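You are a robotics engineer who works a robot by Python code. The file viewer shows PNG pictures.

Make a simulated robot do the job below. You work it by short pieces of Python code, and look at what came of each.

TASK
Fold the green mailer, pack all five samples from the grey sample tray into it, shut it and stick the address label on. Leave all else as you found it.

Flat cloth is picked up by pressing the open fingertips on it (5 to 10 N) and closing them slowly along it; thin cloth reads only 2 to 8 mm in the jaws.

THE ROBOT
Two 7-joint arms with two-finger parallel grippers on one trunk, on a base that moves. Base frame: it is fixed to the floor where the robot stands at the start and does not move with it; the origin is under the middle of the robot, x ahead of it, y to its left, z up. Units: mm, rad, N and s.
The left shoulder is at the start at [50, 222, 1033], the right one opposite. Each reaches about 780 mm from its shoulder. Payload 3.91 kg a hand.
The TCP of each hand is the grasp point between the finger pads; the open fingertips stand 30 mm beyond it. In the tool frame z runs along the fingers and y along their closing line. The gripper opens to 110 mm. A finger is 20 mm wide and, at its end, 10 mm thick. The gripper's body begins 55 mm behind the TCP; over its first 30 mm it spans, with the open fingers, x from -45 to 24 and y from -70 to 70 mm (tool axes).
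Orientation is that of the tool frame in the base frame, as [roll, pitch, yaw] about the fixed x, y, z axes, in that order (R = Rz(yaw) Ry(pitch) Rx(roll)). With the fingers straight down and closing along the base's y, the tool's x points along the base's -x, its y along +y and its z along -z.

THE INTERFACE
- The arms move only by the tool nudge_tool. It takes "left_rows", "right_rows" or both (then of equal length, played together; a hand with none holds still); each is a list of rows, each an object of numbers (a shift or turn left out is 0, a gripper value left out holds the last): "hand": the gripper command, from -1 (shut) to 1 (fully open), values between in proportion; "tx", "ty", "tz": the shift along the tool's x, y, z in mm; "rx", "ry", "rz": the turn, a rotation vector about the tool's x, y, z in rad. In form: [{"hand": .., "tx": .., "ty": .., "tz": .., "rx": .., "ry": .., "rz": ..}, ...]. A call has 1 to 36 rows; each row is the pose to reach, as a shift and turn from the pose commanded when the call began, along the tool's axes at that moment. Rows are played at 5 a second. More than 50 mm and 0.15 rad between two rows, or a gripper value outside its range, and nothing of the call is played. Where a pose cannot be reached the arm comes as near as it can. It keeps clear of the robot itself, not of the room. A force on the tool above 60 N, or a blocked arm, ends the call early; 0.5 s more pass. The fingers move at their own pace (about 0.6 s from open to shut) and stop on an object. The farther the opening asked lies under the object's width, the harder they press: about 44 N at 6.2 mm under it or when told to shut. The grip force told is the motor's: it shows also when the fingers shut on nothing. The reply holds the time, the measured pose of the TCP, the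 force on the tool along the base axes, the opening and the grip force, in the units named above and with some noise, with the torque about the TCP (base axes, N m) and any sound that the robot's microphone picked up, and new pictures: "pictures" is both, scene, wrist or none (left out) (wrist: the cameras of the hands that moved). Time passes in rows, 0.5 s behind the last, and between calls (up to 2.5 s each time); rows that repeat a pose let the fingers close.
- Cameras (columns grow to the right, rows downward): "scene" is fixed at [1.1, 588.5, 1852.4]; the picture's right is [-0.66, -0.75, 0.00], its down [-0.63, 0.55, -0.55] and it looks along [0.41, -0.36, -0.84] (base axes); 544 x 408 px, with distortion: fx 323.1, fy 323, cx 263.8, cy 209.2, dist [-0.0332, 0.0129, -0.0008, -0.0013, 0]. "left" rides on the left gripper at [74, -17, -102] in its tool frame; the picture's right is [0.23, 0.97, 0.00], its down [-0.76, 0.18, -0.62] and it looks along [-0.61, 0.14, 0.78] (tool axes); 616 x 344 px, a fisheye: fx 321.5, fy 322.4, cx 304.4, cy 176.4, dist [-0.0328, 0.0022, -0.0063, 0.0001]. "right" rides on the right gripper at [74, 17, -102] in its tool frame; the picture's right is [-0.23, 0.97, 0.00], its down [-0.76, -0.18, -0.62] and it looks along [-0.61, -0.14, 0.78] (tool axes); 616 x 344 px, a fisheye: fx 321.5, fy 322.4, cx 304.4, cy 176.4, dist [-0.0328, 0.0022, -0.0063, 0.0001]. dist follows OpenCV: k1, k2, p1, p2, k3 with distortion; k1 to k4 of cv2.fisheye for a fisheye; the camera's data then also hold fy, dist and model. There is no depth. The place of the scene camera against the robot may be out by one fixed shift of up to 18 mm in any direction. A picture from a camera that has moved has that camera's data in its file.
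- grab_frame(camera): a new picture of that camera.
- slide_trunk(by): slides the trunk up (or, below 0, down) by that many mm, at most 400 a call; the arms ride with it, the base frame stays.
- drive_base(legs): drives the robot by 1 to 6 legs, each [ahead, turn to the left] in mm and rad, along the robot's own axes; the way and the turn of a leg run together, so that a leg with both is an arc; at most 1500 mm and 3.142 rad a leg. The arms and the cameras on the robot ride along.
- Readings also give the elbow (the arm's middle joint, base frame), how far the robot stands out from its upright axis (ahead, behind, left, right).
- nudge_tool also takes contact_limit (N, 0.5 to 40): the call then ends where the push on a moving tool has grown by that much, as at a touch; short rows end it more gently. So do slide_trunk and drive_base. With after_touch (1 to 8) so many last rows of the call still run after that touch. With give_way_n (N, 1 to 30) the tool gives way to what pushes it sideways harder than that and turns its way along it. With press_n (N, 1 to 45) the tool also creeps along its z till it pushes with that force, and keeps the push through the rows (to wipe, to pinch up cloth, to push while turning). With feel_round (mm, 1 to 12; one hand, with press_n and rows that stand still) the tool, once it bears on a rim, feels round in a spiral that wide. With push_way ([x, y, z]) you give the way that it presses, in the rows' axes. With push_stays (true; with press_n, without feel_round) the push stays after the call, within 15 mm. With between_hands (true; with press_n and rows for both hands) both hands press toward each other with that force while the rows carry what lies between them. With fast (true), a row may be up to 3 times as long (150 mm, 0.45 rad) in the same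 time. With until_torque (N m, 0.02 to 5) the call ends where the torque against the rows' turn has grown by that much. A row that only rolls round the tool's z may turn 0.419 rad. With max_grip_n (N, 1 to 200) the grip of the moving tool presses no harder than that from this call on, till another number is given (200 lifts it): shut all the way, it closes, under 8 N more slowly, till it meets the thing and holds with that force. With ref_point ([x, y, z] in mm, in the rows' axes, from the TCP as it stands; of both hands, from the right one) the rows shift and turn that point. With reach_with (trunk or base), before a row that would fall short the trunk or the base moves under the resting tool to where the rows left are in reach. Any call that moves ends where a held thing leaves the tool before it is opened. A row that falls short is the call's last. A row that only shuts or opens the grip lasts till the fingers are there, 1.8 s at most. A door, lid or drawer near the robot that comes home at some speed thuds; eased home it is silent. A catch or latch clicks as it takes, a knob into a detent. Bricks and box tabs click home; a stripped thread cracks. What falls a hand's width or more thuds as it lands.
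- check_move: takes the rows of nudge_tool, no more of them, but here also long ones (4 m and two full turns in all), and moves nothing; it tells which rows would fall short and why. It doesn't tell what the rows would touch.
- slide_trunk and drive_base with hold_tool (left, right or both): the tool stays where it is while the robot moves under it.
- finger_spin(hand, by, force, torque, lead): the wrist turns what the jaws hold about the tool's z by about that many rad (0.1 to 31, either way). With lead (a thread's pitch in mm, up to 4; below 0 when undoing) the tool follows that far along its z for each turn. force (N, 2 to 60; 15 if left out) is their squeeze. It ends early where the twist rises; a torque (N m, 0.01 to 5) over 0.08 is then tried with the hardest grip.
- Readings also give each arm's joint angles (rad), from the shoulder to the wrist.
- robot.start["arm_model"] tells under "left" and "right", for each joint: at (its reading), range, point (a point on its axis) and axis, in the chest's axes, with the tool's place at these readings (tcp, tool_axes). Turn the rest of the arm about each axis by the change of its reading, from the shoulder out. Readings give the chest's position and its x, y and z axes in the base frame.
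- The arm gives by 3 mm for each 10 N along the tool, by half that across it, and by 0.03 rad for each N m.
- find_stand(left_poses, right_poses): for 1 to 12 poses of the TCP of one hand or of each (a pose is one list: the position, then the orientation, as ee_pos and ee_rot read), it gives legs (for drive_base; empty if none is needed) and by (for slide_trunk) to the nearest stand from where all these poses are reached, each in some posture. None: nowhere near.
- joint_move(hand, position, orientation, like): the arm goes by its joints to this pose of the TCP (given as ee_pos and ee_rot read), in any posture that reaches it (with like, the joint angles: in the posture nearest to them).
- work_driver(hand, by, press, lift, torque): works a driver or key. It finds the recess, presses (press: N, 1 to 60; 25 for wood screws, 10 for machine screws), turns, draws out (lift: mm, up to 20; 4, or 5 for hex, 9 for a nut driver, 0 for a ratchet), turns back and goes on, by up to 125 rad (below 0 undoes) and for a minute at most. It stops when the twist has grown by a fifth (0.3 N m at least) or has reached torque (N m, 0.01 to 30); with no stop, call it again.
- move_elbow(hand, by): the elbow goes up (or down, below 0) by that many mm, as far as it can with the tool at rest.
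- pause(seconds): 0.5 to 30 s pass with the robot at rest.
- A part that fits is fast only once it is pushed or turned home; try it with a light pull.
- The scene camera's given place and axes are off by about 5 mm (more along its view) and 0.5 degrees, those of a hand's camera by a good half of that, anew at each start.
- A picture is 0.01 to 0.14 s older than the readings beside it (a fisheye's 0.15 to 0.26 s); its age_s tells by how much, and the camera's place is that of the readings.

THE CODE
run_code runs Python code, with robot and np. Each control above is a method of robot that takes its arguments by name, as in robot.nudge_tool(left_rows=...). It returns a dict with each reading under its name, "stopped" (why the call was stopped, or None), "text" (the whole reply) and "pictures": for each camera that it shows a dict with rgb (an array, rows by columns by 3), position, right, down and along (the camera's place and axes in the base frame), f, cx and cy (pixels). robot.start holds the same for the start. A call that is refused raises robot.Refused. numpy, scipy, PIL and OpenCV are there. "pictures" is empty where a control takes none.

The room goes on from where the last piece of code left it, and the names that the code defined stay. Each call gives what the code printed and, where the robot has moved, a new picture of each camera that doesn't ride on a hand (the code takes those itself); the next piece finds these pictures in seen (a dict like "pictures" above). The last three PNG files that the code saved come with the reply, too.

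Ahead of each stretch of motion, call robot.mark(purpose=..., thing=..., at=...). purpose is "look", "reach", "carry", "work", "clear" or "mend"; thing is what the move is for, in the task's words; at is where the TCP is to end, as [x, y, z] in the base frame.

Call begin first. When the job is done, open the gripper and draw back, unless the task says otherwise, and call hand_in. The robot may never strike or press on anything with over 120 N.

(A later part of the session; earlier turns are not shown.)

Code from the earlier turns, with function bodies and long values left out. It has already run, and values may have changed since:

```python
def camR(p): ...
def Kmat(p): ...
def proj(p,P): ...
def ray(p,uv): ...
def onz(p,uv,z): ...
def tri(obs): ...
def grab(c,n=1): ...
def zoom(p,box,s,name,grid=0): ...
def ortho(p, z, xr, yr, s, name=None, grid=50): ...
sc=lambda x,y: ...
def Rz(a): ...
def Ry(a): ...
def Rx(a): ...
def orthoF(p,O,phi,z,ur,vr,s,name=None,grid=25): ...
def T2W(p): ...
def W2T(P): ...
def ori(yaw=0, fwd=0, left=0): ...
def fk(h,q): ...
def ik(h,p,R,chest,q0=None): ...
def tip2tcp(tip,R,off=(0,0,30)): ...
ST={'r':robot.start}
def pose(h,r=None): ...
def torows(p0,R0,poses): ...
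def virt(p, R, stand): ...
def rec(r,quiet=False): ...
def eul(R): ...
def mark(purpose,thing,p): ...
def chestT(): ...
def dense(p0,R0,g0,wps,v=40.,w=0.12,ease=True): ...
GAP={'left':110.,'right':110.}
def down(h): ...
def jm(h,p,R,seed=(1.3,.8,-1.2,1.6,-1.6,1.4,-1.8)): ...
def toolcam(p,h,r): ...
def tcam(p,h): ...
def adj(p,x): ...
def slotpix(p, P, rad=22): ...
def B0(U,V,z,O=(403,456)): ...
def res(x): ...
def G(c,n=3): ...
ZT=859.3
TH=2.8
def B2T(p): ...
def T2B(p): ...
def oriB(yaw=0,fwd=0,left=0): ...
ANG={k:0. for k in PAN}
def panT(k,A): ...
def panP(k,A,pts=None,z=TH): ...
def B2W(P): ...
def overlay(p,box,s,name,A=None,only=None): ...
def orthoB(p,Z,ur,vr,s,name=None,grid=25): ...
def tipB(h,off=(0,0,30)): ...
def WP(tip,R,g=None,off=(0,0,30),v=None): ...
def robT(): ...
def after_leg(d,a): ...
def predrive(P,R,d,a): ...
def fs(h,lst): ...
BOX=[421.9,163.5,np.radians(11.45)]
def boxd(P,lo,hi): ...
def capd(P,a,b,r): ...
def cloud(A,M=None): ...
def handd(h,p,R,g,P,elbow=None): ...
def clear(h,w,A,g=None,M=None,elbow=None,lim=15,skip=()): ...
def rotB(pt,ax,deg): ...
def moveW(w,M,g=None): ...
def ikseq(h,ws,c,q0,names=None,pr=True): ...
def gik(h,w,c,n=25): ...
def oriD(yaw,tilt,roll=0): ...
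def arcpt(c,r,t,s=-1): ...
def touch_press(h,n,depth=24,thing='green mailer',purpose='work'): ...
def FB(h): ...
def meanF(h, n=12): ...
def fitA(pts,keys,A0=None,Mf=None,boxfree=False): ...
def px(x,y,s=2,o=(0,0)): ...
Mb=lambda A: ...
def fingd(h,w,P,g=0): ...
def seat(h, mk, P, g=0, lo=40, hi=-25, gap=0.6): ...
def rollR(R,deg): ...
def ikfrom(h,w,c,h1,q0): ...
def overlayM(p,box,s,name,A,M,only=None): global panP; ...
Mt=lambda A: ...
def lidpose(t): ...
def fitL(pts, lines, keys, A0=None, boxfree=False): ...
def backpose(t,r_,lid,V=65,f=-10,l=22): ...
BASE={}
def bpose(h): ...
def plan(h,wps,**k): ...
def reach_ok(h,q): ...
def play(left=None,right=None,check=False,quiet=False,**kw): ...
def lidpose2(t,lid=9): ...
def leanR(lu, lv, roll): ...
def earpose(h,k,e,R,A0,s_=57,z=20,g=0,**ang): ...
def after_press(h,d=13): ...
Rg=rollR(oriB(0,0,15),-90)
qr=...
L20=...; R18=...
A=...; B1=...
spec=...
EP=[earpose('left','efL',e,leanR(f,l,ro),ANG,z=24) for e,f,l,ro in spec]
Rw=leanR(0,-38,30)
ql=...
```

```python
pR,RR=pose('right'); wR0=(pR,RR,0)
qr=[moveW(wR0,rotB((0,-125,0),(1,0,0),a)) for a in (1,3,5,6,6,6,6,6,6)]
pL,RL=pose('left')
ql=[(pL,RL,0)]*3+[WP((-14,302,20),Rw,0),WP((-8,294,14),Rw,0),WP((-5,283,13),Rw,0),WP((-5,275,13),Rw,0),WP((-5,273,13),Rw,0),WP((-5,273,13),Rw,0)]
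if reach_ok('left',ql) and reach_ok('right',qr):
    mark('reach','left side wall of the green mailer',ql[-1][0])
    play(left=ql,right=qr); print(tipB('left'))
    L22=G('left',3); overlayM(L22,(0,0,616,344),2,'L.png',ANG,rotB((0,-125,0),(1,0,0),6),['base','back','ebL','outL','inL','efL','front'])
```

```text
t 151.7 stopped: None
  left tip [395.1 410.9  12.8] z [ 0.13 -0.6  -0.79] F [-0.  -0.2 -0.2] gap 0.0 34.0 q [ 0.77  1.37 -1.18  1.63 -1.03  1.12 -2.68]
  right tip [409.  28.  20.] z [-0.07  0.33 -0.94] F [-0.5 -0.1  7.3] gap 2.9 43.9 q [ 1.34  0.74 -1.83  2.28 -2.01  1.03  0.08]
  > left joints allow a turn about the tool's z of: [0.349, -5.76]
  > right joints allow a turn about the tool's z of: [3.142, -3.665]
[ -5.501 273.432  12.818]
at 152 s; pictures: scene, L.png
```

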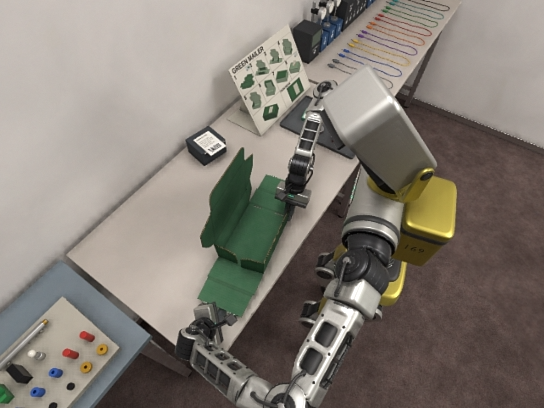

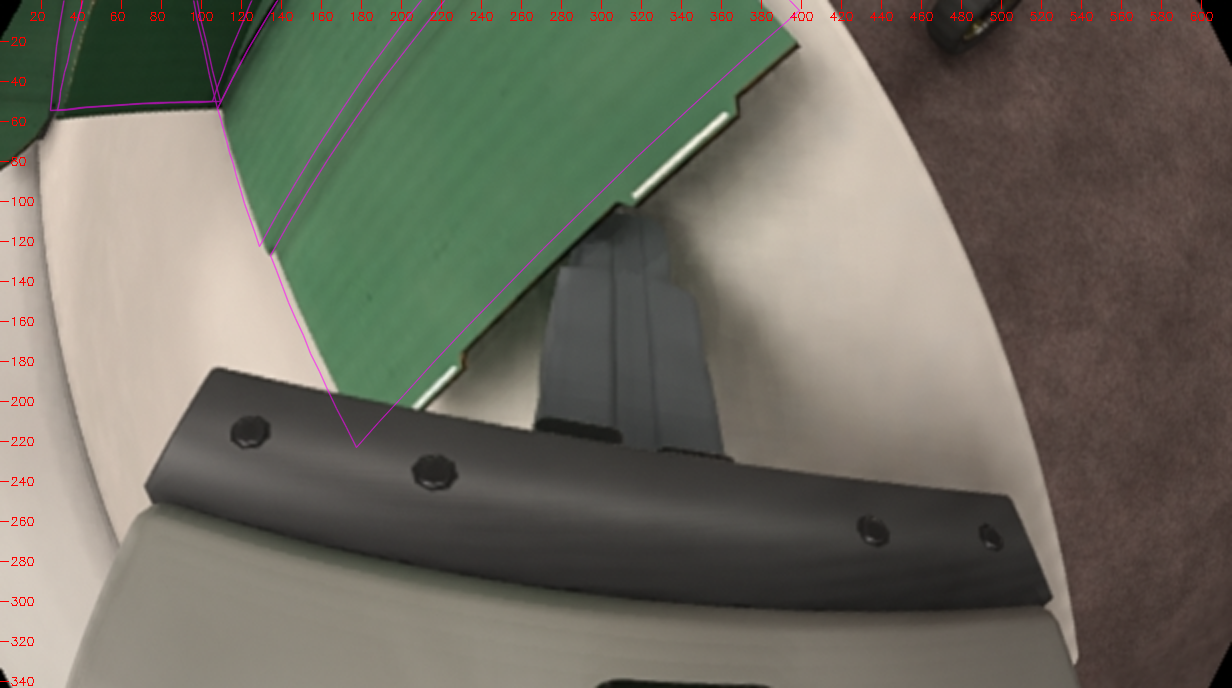

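```python
def wingpose(h,al,ph,tilt,roll,U=-5,A0=None,rin=52,g=0):
    n='L' if h=='left' else 'R'; sg=1 if n=='L' else -1
    A=dict(A0 or ANG); A['out'+n]=al; A['sp'+n]=ph*.55; A['in'+n]=ph*.45
    be=np.radians(max(90-tilt-al-ph,0)); rr=69.5-17*np.cos(be)+13*np.sin(be) if be>0 else rin
    P0=panP('in'+n,A,[(U,sg*(205.5+rr))],TH/2)[0]; nn=-panT('in'+n,A)[0][:,2]
    R=leanR(0,-sg*tilt,sg*roll); P=cloud(A)['in'+n]
    return seat(h,lambda s:WP(P0+s*nn,R,g),P,g=g,lo=45,hi=-10,gap=.8),A
ANG.update(efL=89,ebL=89)
spec=[(16,3,38,30),(27,4,38,28),(40,4,37,24),(53,4,34,18),(66,4,29,12),(78,4,23,6),(89,5,17,0),(90,20,13,0),(90,38,9,0),(90,56,5,0),(90,72,2,0),(90,84,0,0)]
WPS=[wingpose('left',*s) for s in spec]
for s,(w,A) in zip(spec,WPS): print(s,T2B(w[0]+w[1]@[0,0,30]).round(),clear('left',w,A,lim=9,skip=[('inL','f')]))
pL,RL=pose('left')
ql=[(pL,RL,0)]*2+plan('left',[w for w,A in WPS],v=17,w=.1); ql+=[ql[-1]]*2
qr=[moveW(wR0,rotB((0,-125,0),(1,0,0),a)) for a in (4.5,2.5,.8,0)]+[(wR0[0]-[0,0,.8],wR0[1],0),(wR0[0]-[0,0,1.5],wR0[1],0)]
print(len(ql))
if reach_ok('left',ql):
    mark('work','left side wall of the green mailer',ql[-1][0])
    play(left=ql,right=qr); print(tipB('left'),FB('left'),FB('right'))
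    A=WPS[-1][1]
    L23=G('left',3); overlay(L23,(0,0,616,344),2,'L.png',A,['base','back','ebL','outL','spL','inL','efL','front'])
    S20=G('scene',5); overlay(S20,(170,135,330,330),5,'ov.png',A)
```

```text
(16, 3, 38, 30) [ -5. 268.  25.] 
(27, 4, 38, 28) [ -5. 256.  53.] 
(40, 4, 37, 24) [ -5. 237.  80.] 
(53, 4, 34, 18) [ -5. 212. 103.] 
(66, 4, 29, 12) [ -5. 185. 120.] 
(78, 4, 23, 6) [ -5. 158. 130.] 
(89, 5, 17, 0) [ -5. 130. 134.] 
(90, 20, 13, 0) [ -5. 112. 133.] 
(90, 38, 9, 0) [ -5.  95. 126.] 
(90, 56, 5, 0) [ -5.  81. 114.] 
(90, 72, 2, 0) [-5. 71. 98.] 
(90, 84, 0, 0) [-5. 68. 86.] 
23
t 156.3 stopped: None
  left tip [441.4 211.2  84.7] z [ 0.01  0.   -1.  ] F [-0.6  2.5  1.5] gap 0.0 34.4 q [ 1.23  0.67 -1.35  2.07 -1.81  1.7  -1.81]
  right tip [408.6  28.4  13.5] z [-0.06  0.26 -0.96] F [ 0.5 -2.1  3.6] gap 2.9 44.4 q [ 1.34  0.66 -1.84  2.25 -2.01  1.11  0.12]
  > left joints allow a turn about the tool's z of: [1.222, -4.887]
  > right joints allow a turn about the tool's z of: [3.491, -3.665]
[-5.28  68.536 84.701] [-0.042  2.594  1.5  ] [ 0.042 -2.147  3.6  ]
at 156 s; pictures: scene, L.png, ov.png
```

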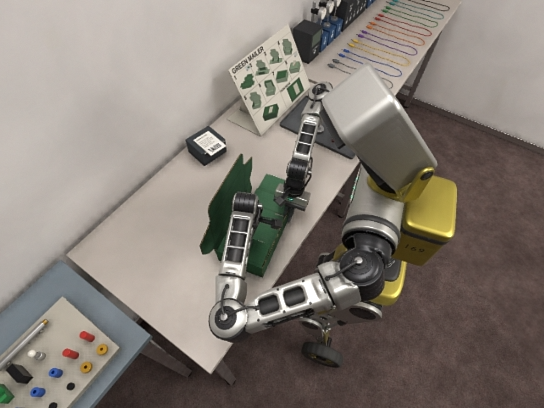

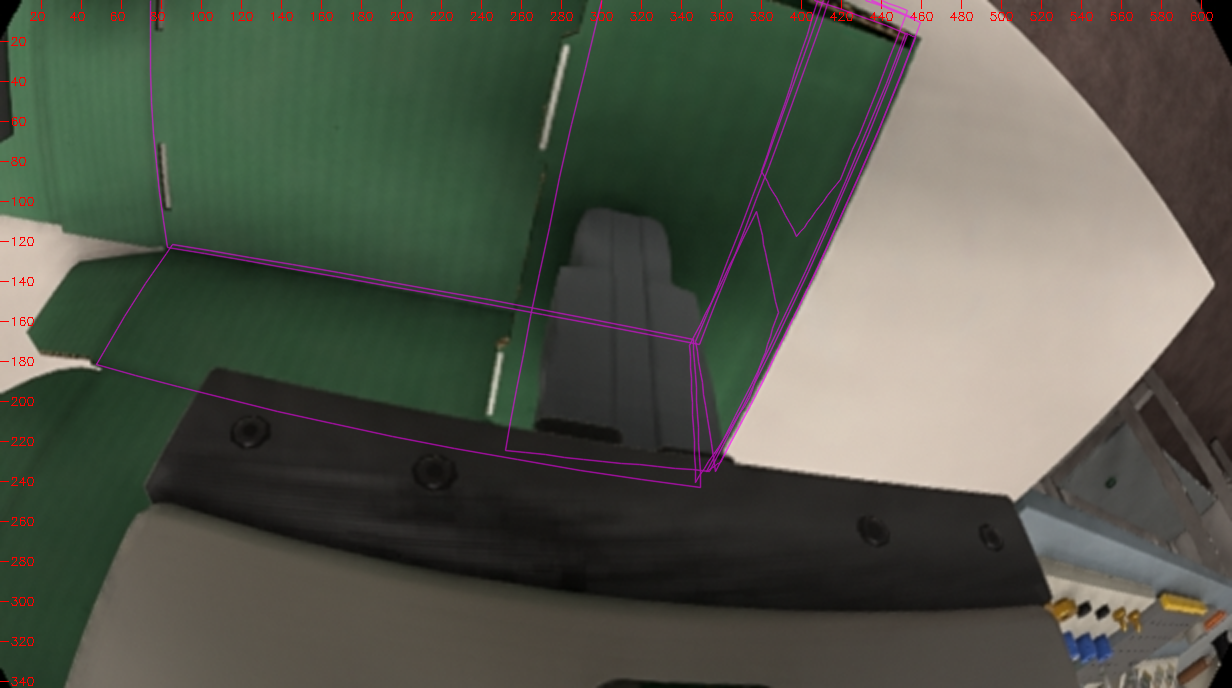

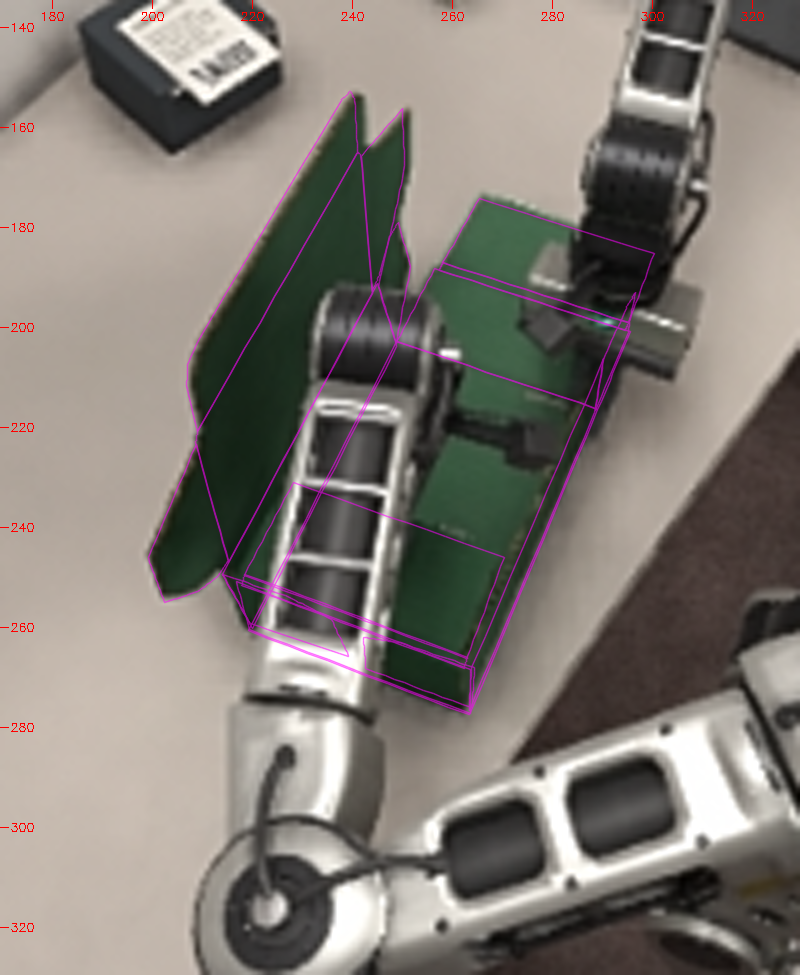

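```python
def rollrows(h,U=-5,r_=48):
    sg=1 if h=='left' else -1; R=leanR(0,0,0); c=tipB(h); vi=c[1]*sg; q=[]
    for i,g in enumerate((8,17,26,35,44,53,62,64)):
        q.append(WP((U,sg*(vi+1.5+g/2),c[2]-.4*i),R,g))
    for be,vo in ((0,134),(12,133),(25,130),(38,128.5),(50,127.5),(61,127),(71,126.8),(80,126.6),(86,126.5),(90,126.4)):
        b=np.radians(be); v=117.5-r_*np.cos(b)-1.25*np.sin(b); z=74.25-r_*np.sin(b)+1.25*np.cos(b)
        q.append(WP((U,sg*(v+vo)/2,z),R,vo-v))
    return q
ql=rollrows('left'); ql+=[ql[-1]]*4
print([round(w[2],1) for w in ql])
if reach_ok('left',ql):
    mark('work','left inner wall of the green mailer',ql[-1][0])
    play(left=ql); print(tipB('left'),FB('left'),FB('right'))
    ANG.update(outL=90,spL=90,inL=90)
    L24=G('left',3); zoom(L24,(0,0,616,344),2,'L.png')
    S21=G('scene',5); overlay(S21,(170,135,330,330),5,'ov.png',ANG)
```

```text
[8, 17, 26, 35, 44, 53, 62, 64, np.float64(64.5), np.float64(62.7), np.float64(56.5), np.float64(49.6), np.float64(41.8), np.float64(33.9), np.float64(26.1), np.float64(18.7), np.float64(13.6), np.float64(10.2), np.float64(10.2), np.float64(10.2), np.float64(10.2), np.float64(10.2)]
t 159.3 stopped: stopped in row 13 (left hand): the force on the tool passed its limit at 62 N (the readings are from after the stop); the commanded pose is now the measured one
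  left tip [438.  247.9  76.7] z [-0.    0.05 -1.  ] F [3.5 1.  6.9] gap 41.9 1.1 q [ 1.21  0.77 -1.36  2.08 -1.84  1.7  -1.89]
  right tip [409.7  30.6  14.5] z [-0.04  0.26 -0.97] F [ 1.4 -0.5  2.2] gap 2.9 43.8 q [ 1.34  0.66 -1.84  2.25 -2.01  1.12  0.13]
  > left joints allow a turn about the tool's z of: [1.047, -4.887]
  > stops so far: 1, the hardest at 62 N
  > stopped in row 13 (left hand): the force on the tool passed its limit at 62 N (the readings are from after the stop); the commanded pose is now the measured one
[ -0.349 104.971  76.732] [3.667 0.175 6.9  ] [ 1.296 -0.762  2.2  ]
at 160 s; hardest force stop 62 N; pictures: scene, L.png, ov.png
```

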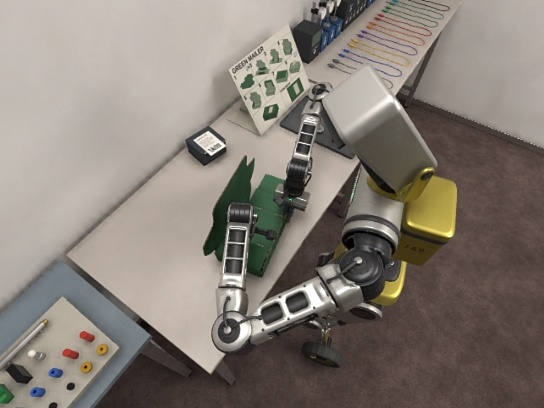

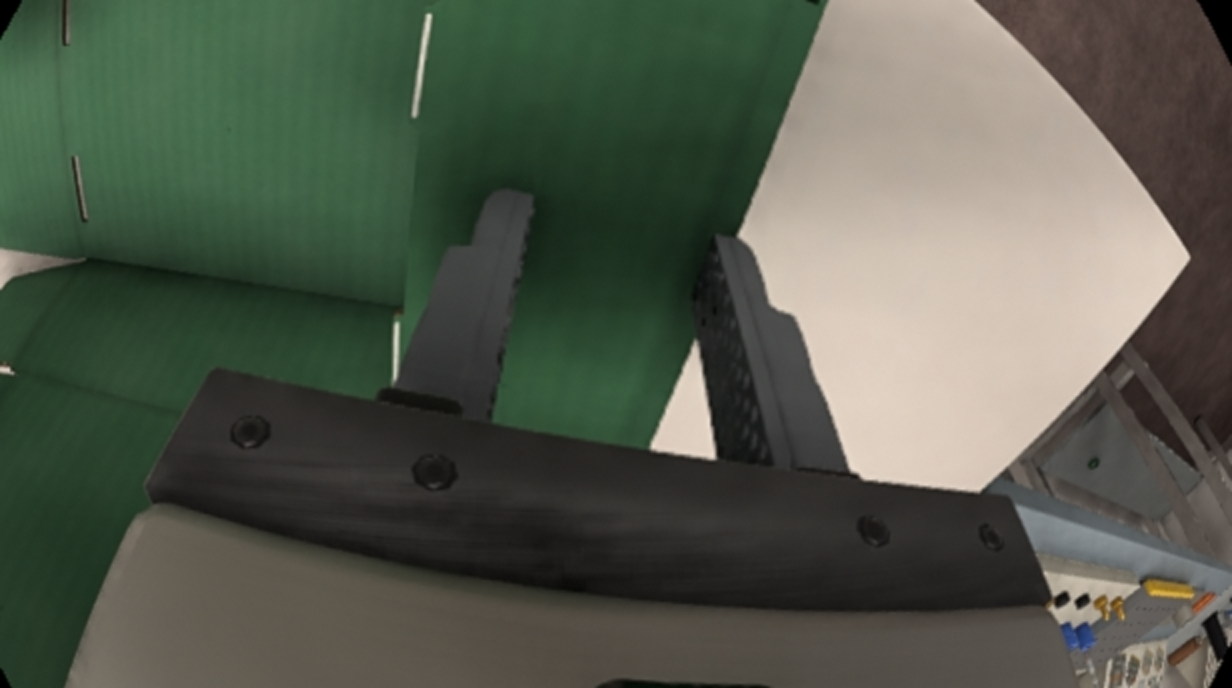

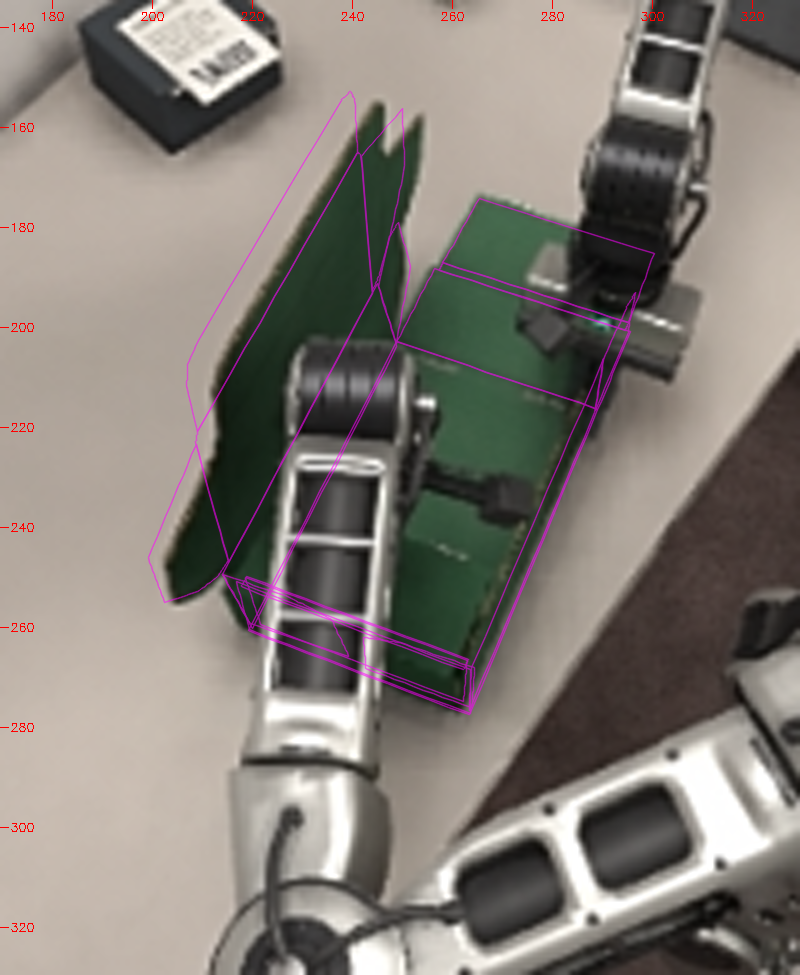

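```python
def onB(p,q,Z): return np.array([T2B(W2T(P)) for P in onz(p,np.array(q),ZT+Z)])
print(onB(L24,[px(828,2),px(740,235),px(652,447)],75.5).round(1))
print(onB(L24,[px(416,130),px(403,300)],76).round(1))
print('slots',onB(L24,[px(80,188)],2.5).round(1))
print('before: edge',onB(L23,[px(921,38),px(733,455)],75.5).round(1),'free edge',onB(L23,[px(545,180),px(513,330)],85).round(1))
print(tipB('left',(10,21,30)),tipB('left',(10,-21,30)))
R19=G('right',3); overlay(R19,(0,0,616,344),2,'R.png',ANG,['base','front','efR','outR','back'])
```

```text
[[-71.5 132.3  75.5]
 [-11.6 131.8  75.5]
 [ 65.1 131.2  75.5]]
[[-22.9  53.5  76. ]
 [ 23.7  53.4  76. ]]
slots [[  45.2 -121.9    2.5]]
before: edge [[-75.3 124.8  75.5]
 [ 68.7 126.6  75.5]] free edge [[-18.2  47.9  85. ]
 [ 25.8  47.2  85. ]]
[-10.291 125.98   77.609] [-10.406  84.024  75.695]
at 160 s; pictures: R.png
```

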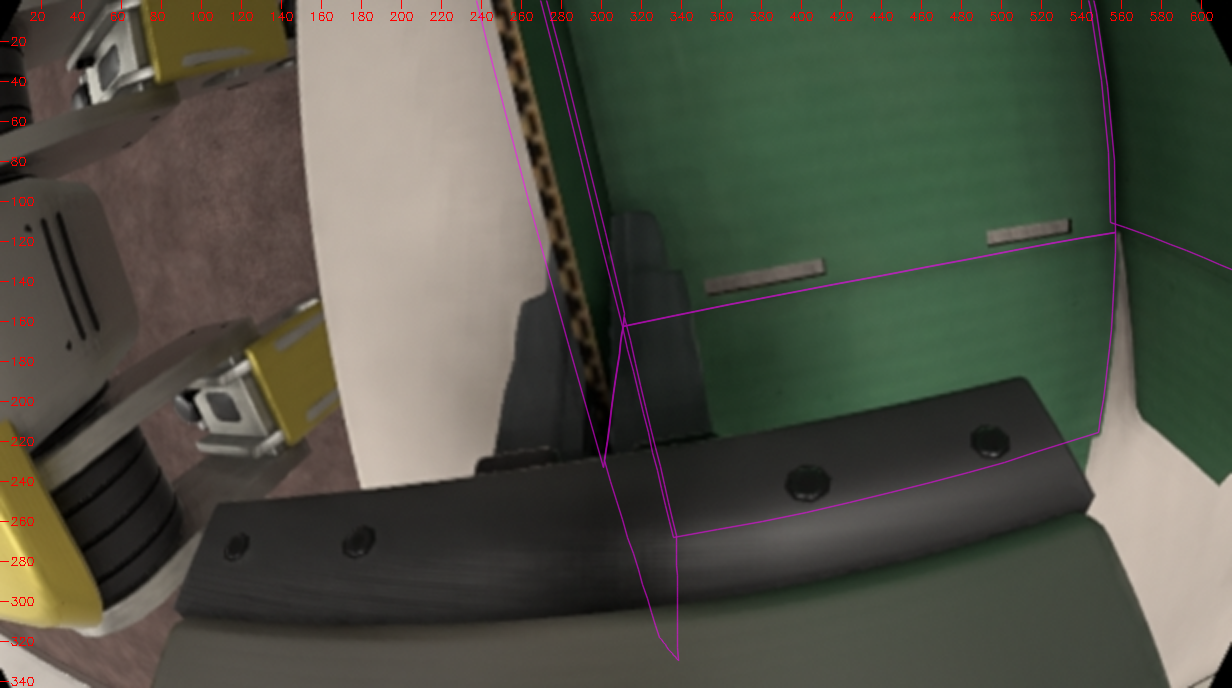

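```python
GAP['left']=41.9
ps=G('scene'); pl=G('left'); pr=G('right')
zoom(ps,(120,80,420,330),3,'a.png',20); zoom(pl,(0,0,616,344),2,'b.png',50); zoom(pr,(0,0,616,344),2,'c.png',50)
print(tipB('left').round(1),FB('left').round(1),tipB('right').round(1),FB('right').round(1))
print({k:v for k,v in ST['r'].items() if k not in('pictures','text')})
```

```text
[ -0.3 105.   76.7] [3.7 0.2 6.9] [ -76.7 -100.3   14.5] [ 1.3 -0.8  2.2]
{'stopped': 'stopped in row 13 (left hand): the force on the tool passed its limit at 62 N (the readings are from after the stop); the commanded pose is now the measured one', 'time': 159.3, 'left_ee_pos': [367.6, 342.8, 966.0], 'left_ee_rot': [3.096, 0.008, -2.68], 'left_contact_force': [3.2, 1.8, 6.9], 'left_wrist_torque': [0.19, -0.03, -0.03], 'left_finger_gap': 41.9, 'left_grasp_force': 1.1, 'left_joint angles': [1.211, 0.766, -1.36, 2.084, -1.838, 1.7, -1.887], 'left_elbow': [155.0, 525.2, 1136.7], 'right_ee_pos': [394.0, 119.2, 902.8], 'right_ee_rot': [3.129, -0.263, 2.026], 'right_contact_force': [1.5, -0.1, 2.2], 'right_wrist_torque': [-0.01, -0.1, 0.03], 'right_finger_gap': 2.9, 'right_grasp_force': 43.8, 'right_joint angles': [1.344, 0.66, -1.838, 2.25, -2.014, 1.117, 0.126], 'right_elbow': [548.7, -174.3, 1150.2], "left joints allow a turn about the tool's z of": [1.047, -4.887], 'trunk travel left (down, up)': [-454.0, 29.0], 'robot x, y, heading': [114.0, 33.9, 0.478], 'stands out': [412.0, 293.0, 478.0, 454.0], 'chest position': [112.2, 35.4, 1209.3], 'chest axes': [[0.885, 0.4655, 0.001], [-0.4655, 0.885, 0.0001], [-0.0009, -0.0005, 1.0]], 'stops so far': '1, the hardest at 62 N', 'stopped in row 13 (left hand)': 'the force on the tool passed its limit at 62 N (the readings are from after the stop); the commanded pose is now the measured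 one'}
at 160 s; pictures: a.png, b.png, c.png
```

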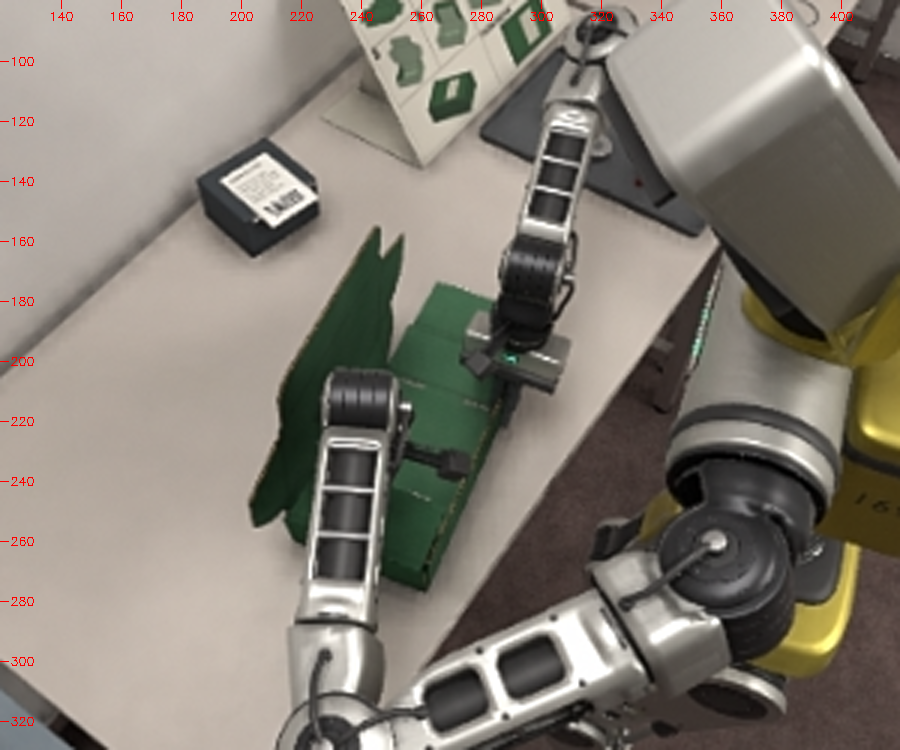

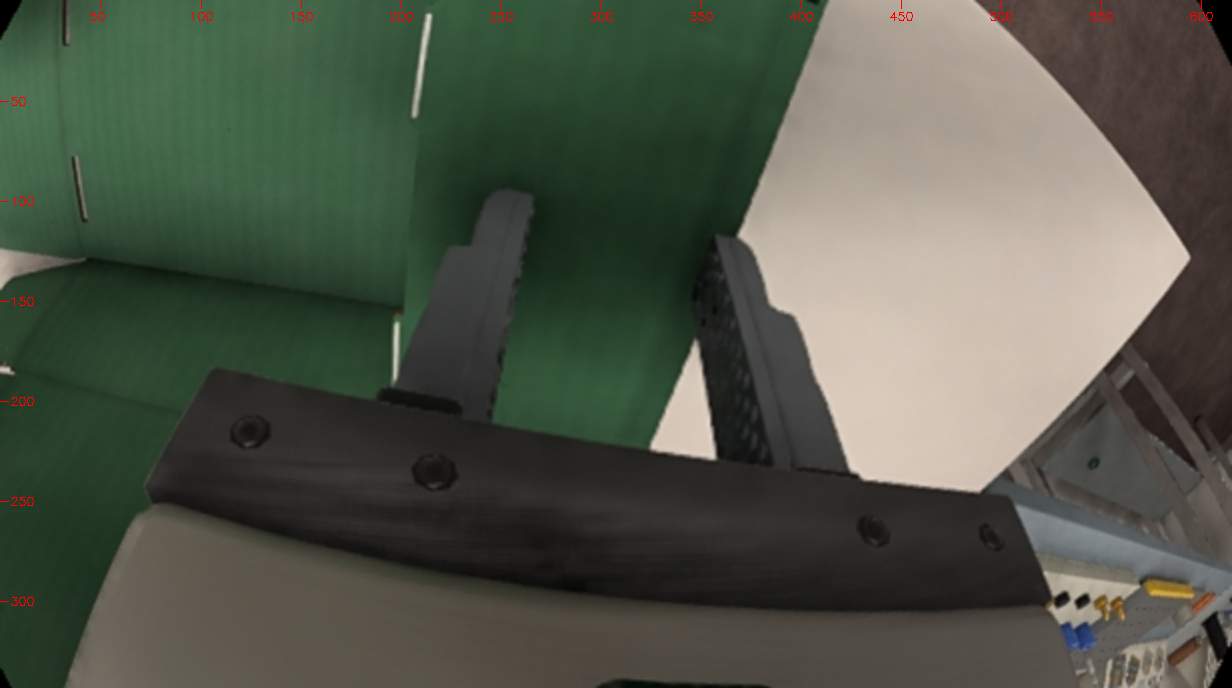

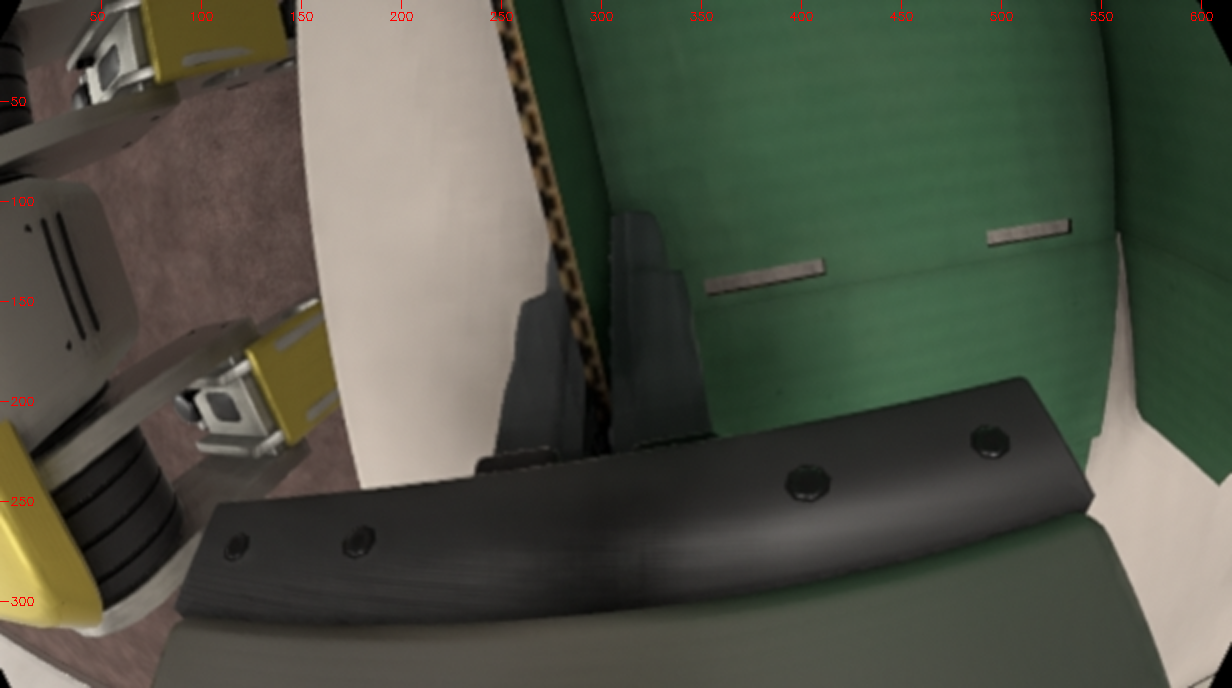

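```python
def rollrows2(h,spec,U=0,lag=1):
    sg=1 if h=='left' else -1; R=leanR(0,0,0); q=[]
    gs=[vo-vi for z,vi,vo in spec]
    for i,(z,vi,vo) in enumerate(spec):
        g=max(gs[i],gs[max(i-lag,0)])      # closing waits a row, as the arm lags
        q.append(WP((U,sg*(vi+vo)/2,z),R,g))
    q.append((q[-1][0],R,gs[-1])); return q
spec=[(79.5,84,126),(80,79,135),(80,74,143),(78,74,143),(73,74,143),(68,74,143),(63,75,141),(58,76,139),(53,78,135),(48,80,131),(44,83,129),(40,86,128),(36,90,127.3),(32.5,95,127),(29.5,101,126.8),(27.5,107,126.6),(26.5,112,126.5),(26,116.2,126.4),(26,116.2,126.4)]
q=rollrows2('left',spec); BASE.pop('left',None)
mark('work','green mailer',q[-1][0])
r=play(left=q,contact_limit=25)
print(r['text'][:900]); print(tipB('left').round(1),FB('left').round(1),FB('right').round(1))
pl=G('left'); pr=G('right'); zoom(pl,(0,0,616,344),2,'b.png',50); zoom(pr,(0,0,616,344),2,'c.png',50)
```

```text
t 163.7 stopped: None
  left tip [434.8 259.5  28.9] z [ 0.01 -0.03 -1.  ] F [-0.3 -2.3 13.6] gap 18.3 33.2 q [ 1.1   0.85 -1.39  2.05 -1.92  1.52 -1.99]
  right tip [409.3  27.6  16.3] z [-0.05  0.26 -0.97] F [ 0.  -1.6  2.9] gap 2.9 44.0 q [ 1.34  0.66 -1.84  2.25 -2.02  1.12  0.12]
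  > left joints allow a turn about the tool's z of: [1.047, -5.236]
  > stops so far: 1, the hardest at 62 N
time: 163.7
left_ee_pos: [360.7, 355.5, 918.2]
left_ee_rot: [-3.108, 0.007, -2.68]
left_contact_force: [0.2, -2.3, 13.6]
left_mean force: [0.47, -1.68, 14.06]
left_wrist_torque: [-0.55, -0.25, -0.15]
left_finger_gap: 18.3
left_grasp_force: 33.2
left_joint angles: [1.096, 0.85, -1.386, 2.054, -1.915, 1.524, -1.99]
left_elbow: [126.6, 529.4, 1116.3]
right_ee_pos: [394.4, 116.2, 904.6]
right_ee_rot: [3.131, -0.263, 2.027]
right_contact_force: [0.4, -1.6, 2.9]
right_mean force: [0.57, -1.63, 3.17]
right_wrist_torque: [-0.01, -0.06, 0.01]
right_finger_gap: 2.9
right_grasp_force: 44.0
right_joint angles: [1.342, 0.66, -1.84, 2.248, -2.016, 1.117, 0.124]
right_elbow: [548.8, -172.5, 1147.4]
left joints allow a turn about the tool's z of: [1.047, -5.236]
trunk travel left (down, up): [-454.0, 29.0]
robot x, y, heading: [113.9, 33.9, 0.48]
stands out: [412.0, 293.0, 495.0, 455.0]
chest position: 
[ -0.9 117.   28.9] [-0.9 -2.1 13.6] [-0.4 -1.6  2.9]
at 164 s; pictures: scene, b.png, c.png
```

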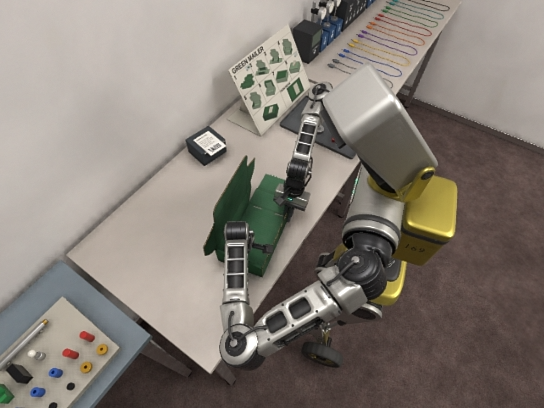

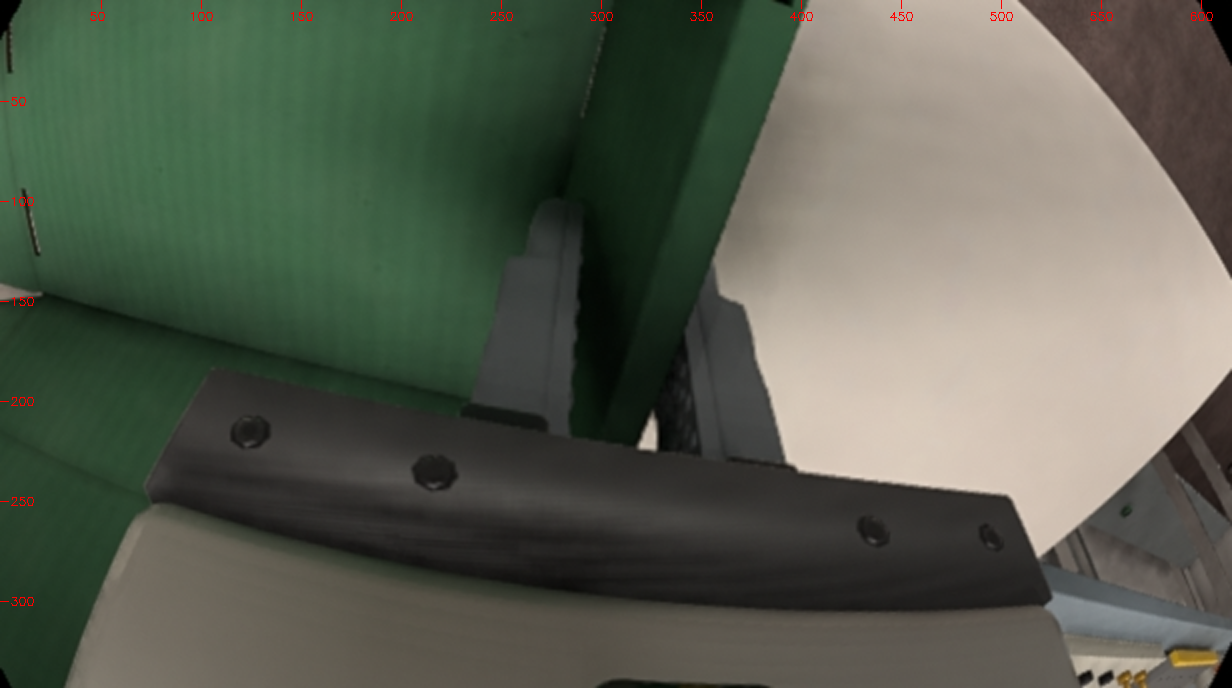

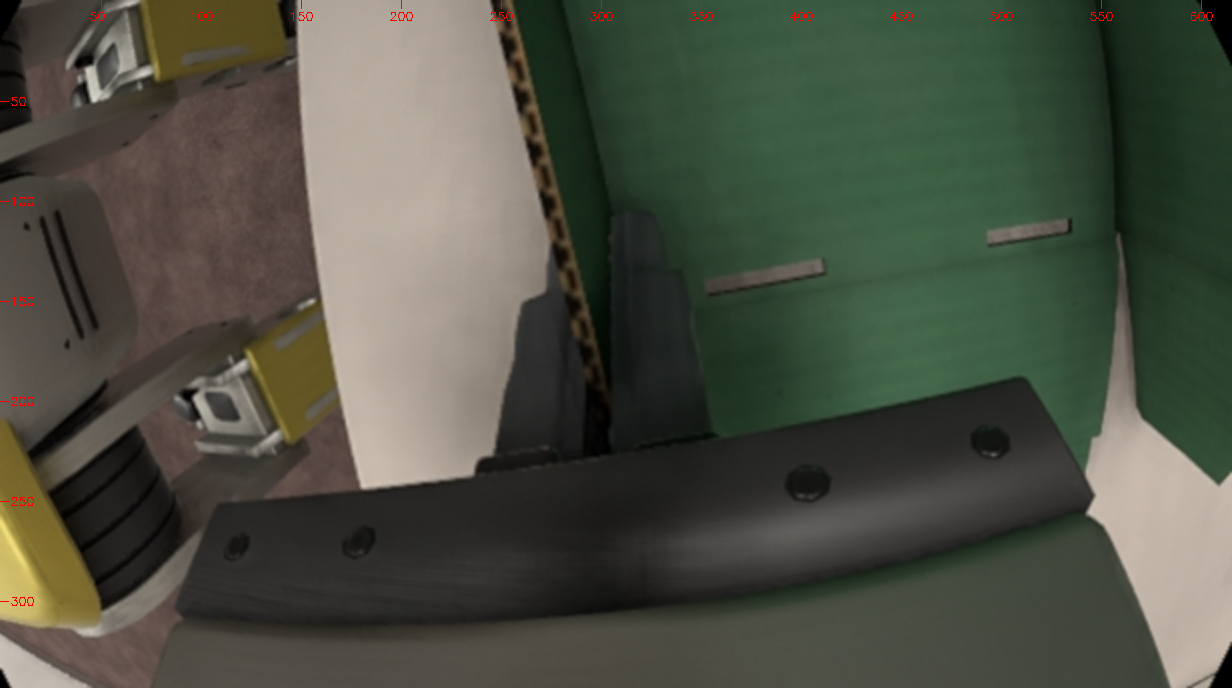

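```python
pl=G('left',5); ps=G('scene',5)
def bright(p,g=.55):
    q=dict(p); q['rgb']=(255*(p['rgb']/255.)**g).astype(np.uint8); return q
zoom(bright(pl),(220,0,420,240),5,'a.png',20)
A=dict(ANG); A.update(outL=90,spL=90,inL=80)
overlay(bright(pl),(150,0,450,240),4,'b.png',A,['base','outL','spL','inL'])
zoom(bright(ps),(190,190,310,300),8,'c.png',20)
print(ST['r']['text'][900:])
```

```text
[110.9, 33.8, 1210.4]
chest axes: [[0.885, 0.4656, 0.001], [-0.4656, 0.885, 0.0007], [-0.0006, -0.0011, 1.0]]
stops so far: 1, the hardest at 62 N
at 164 s; pictures: a.png, b.png, c.png
```

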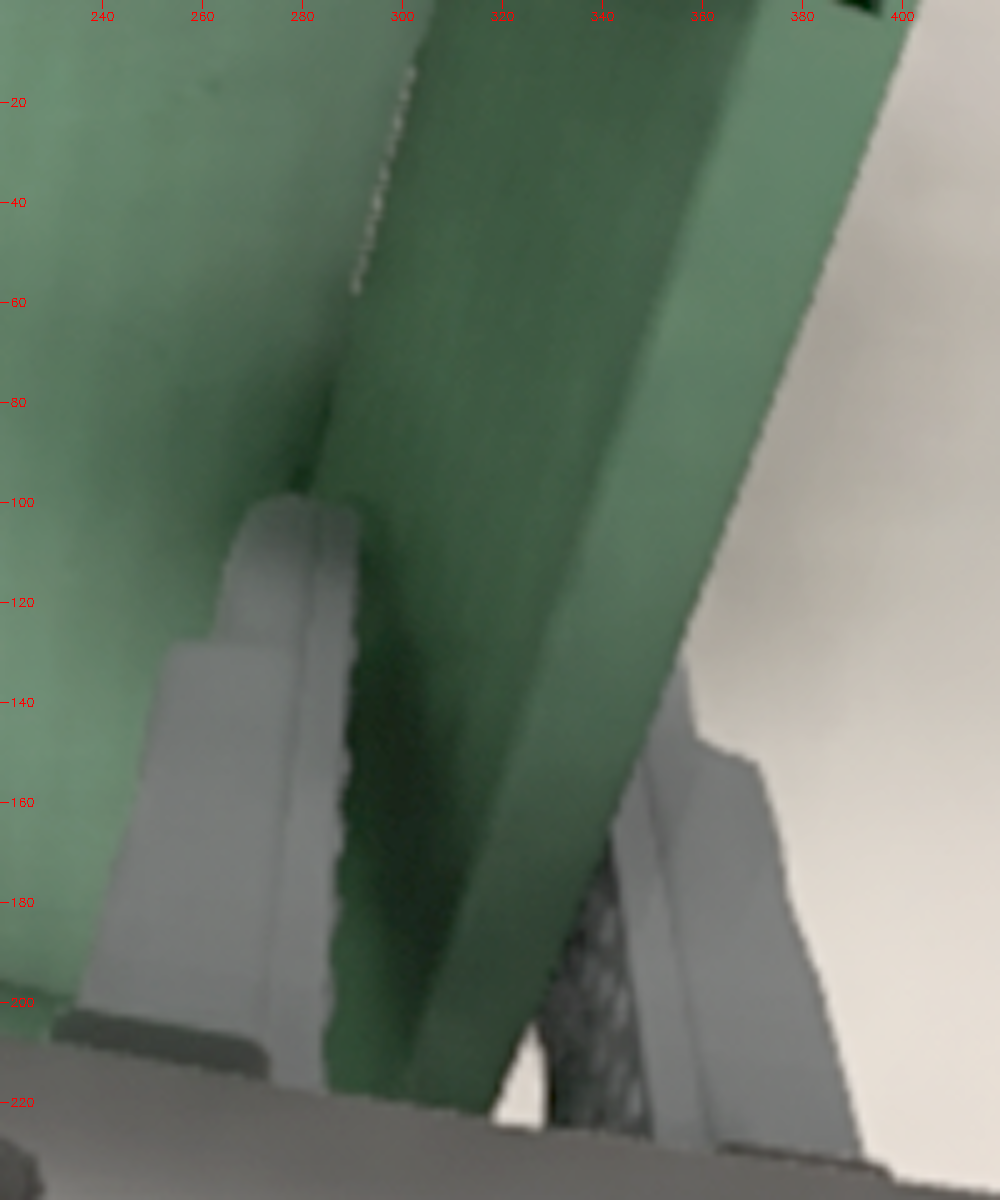

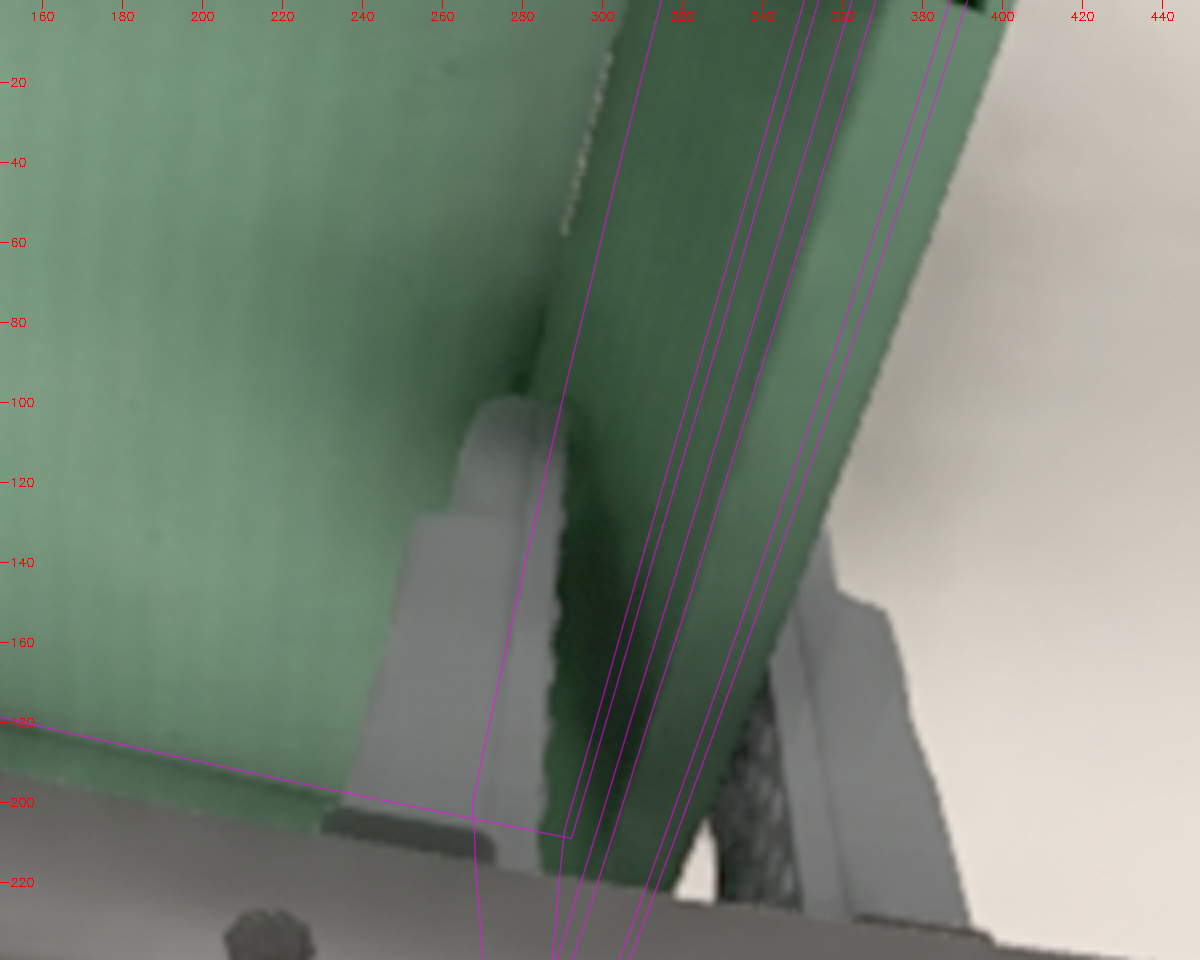

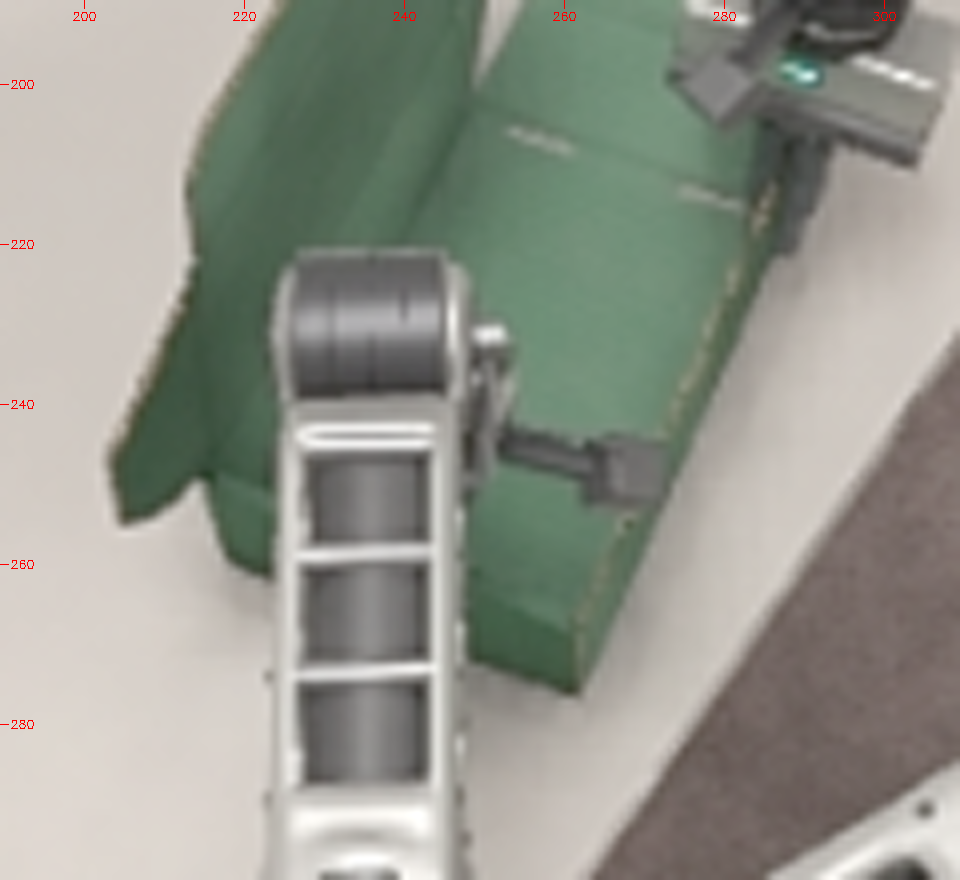

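```python
q=[WP((0,119.5,28),leanR(0,-1,0),4),WP((0,120,29.5),leanR(0,-2,0),0),WP((0,120.5,31),leanR(0,-2,0),0),WP((0,121,31),leanR(0,-1,0),0),WP((0,121.2,30),leanR(0,0,0),0)]
mark('work','green mailer',q[-1][0])
r=play(left=q)
print(tipB('left').round(1),FB('left').round(1),FB('right').round(1))
pl=G('left'); zoom(bright(pl),(150,0,450,240),4,'a.png',20)
```

```text
t 165.1 stopped: None
  left tip [433.1 263.5  28. ] z [ 0.01 -0.   -1.  ] F [-3.1  3.   6.9] gap 8.4 41.1 q [ 1.1   0.84 -1.4   2.05 -1.92  1.55 -1.98]
  right tip [409.3  27.8  16.3] z [-0.05  0.26 -0.97] F [-1.2 -1.4  3.3] gap 2.9 44.0 q [ 1.34  0.66 -1.84  2.25 -2.02  1.12  0.12]
  > left joints allow a turn about the tool's z of: [1.047, -5.236]
  > stops so far: 1, the hardest at 62 N
[ -1.6 121.3  28. ] [-2.3  3.6  6.9] [-1.4 -1.1  3.3]
at 165 s; pictures: scene, a.png
```

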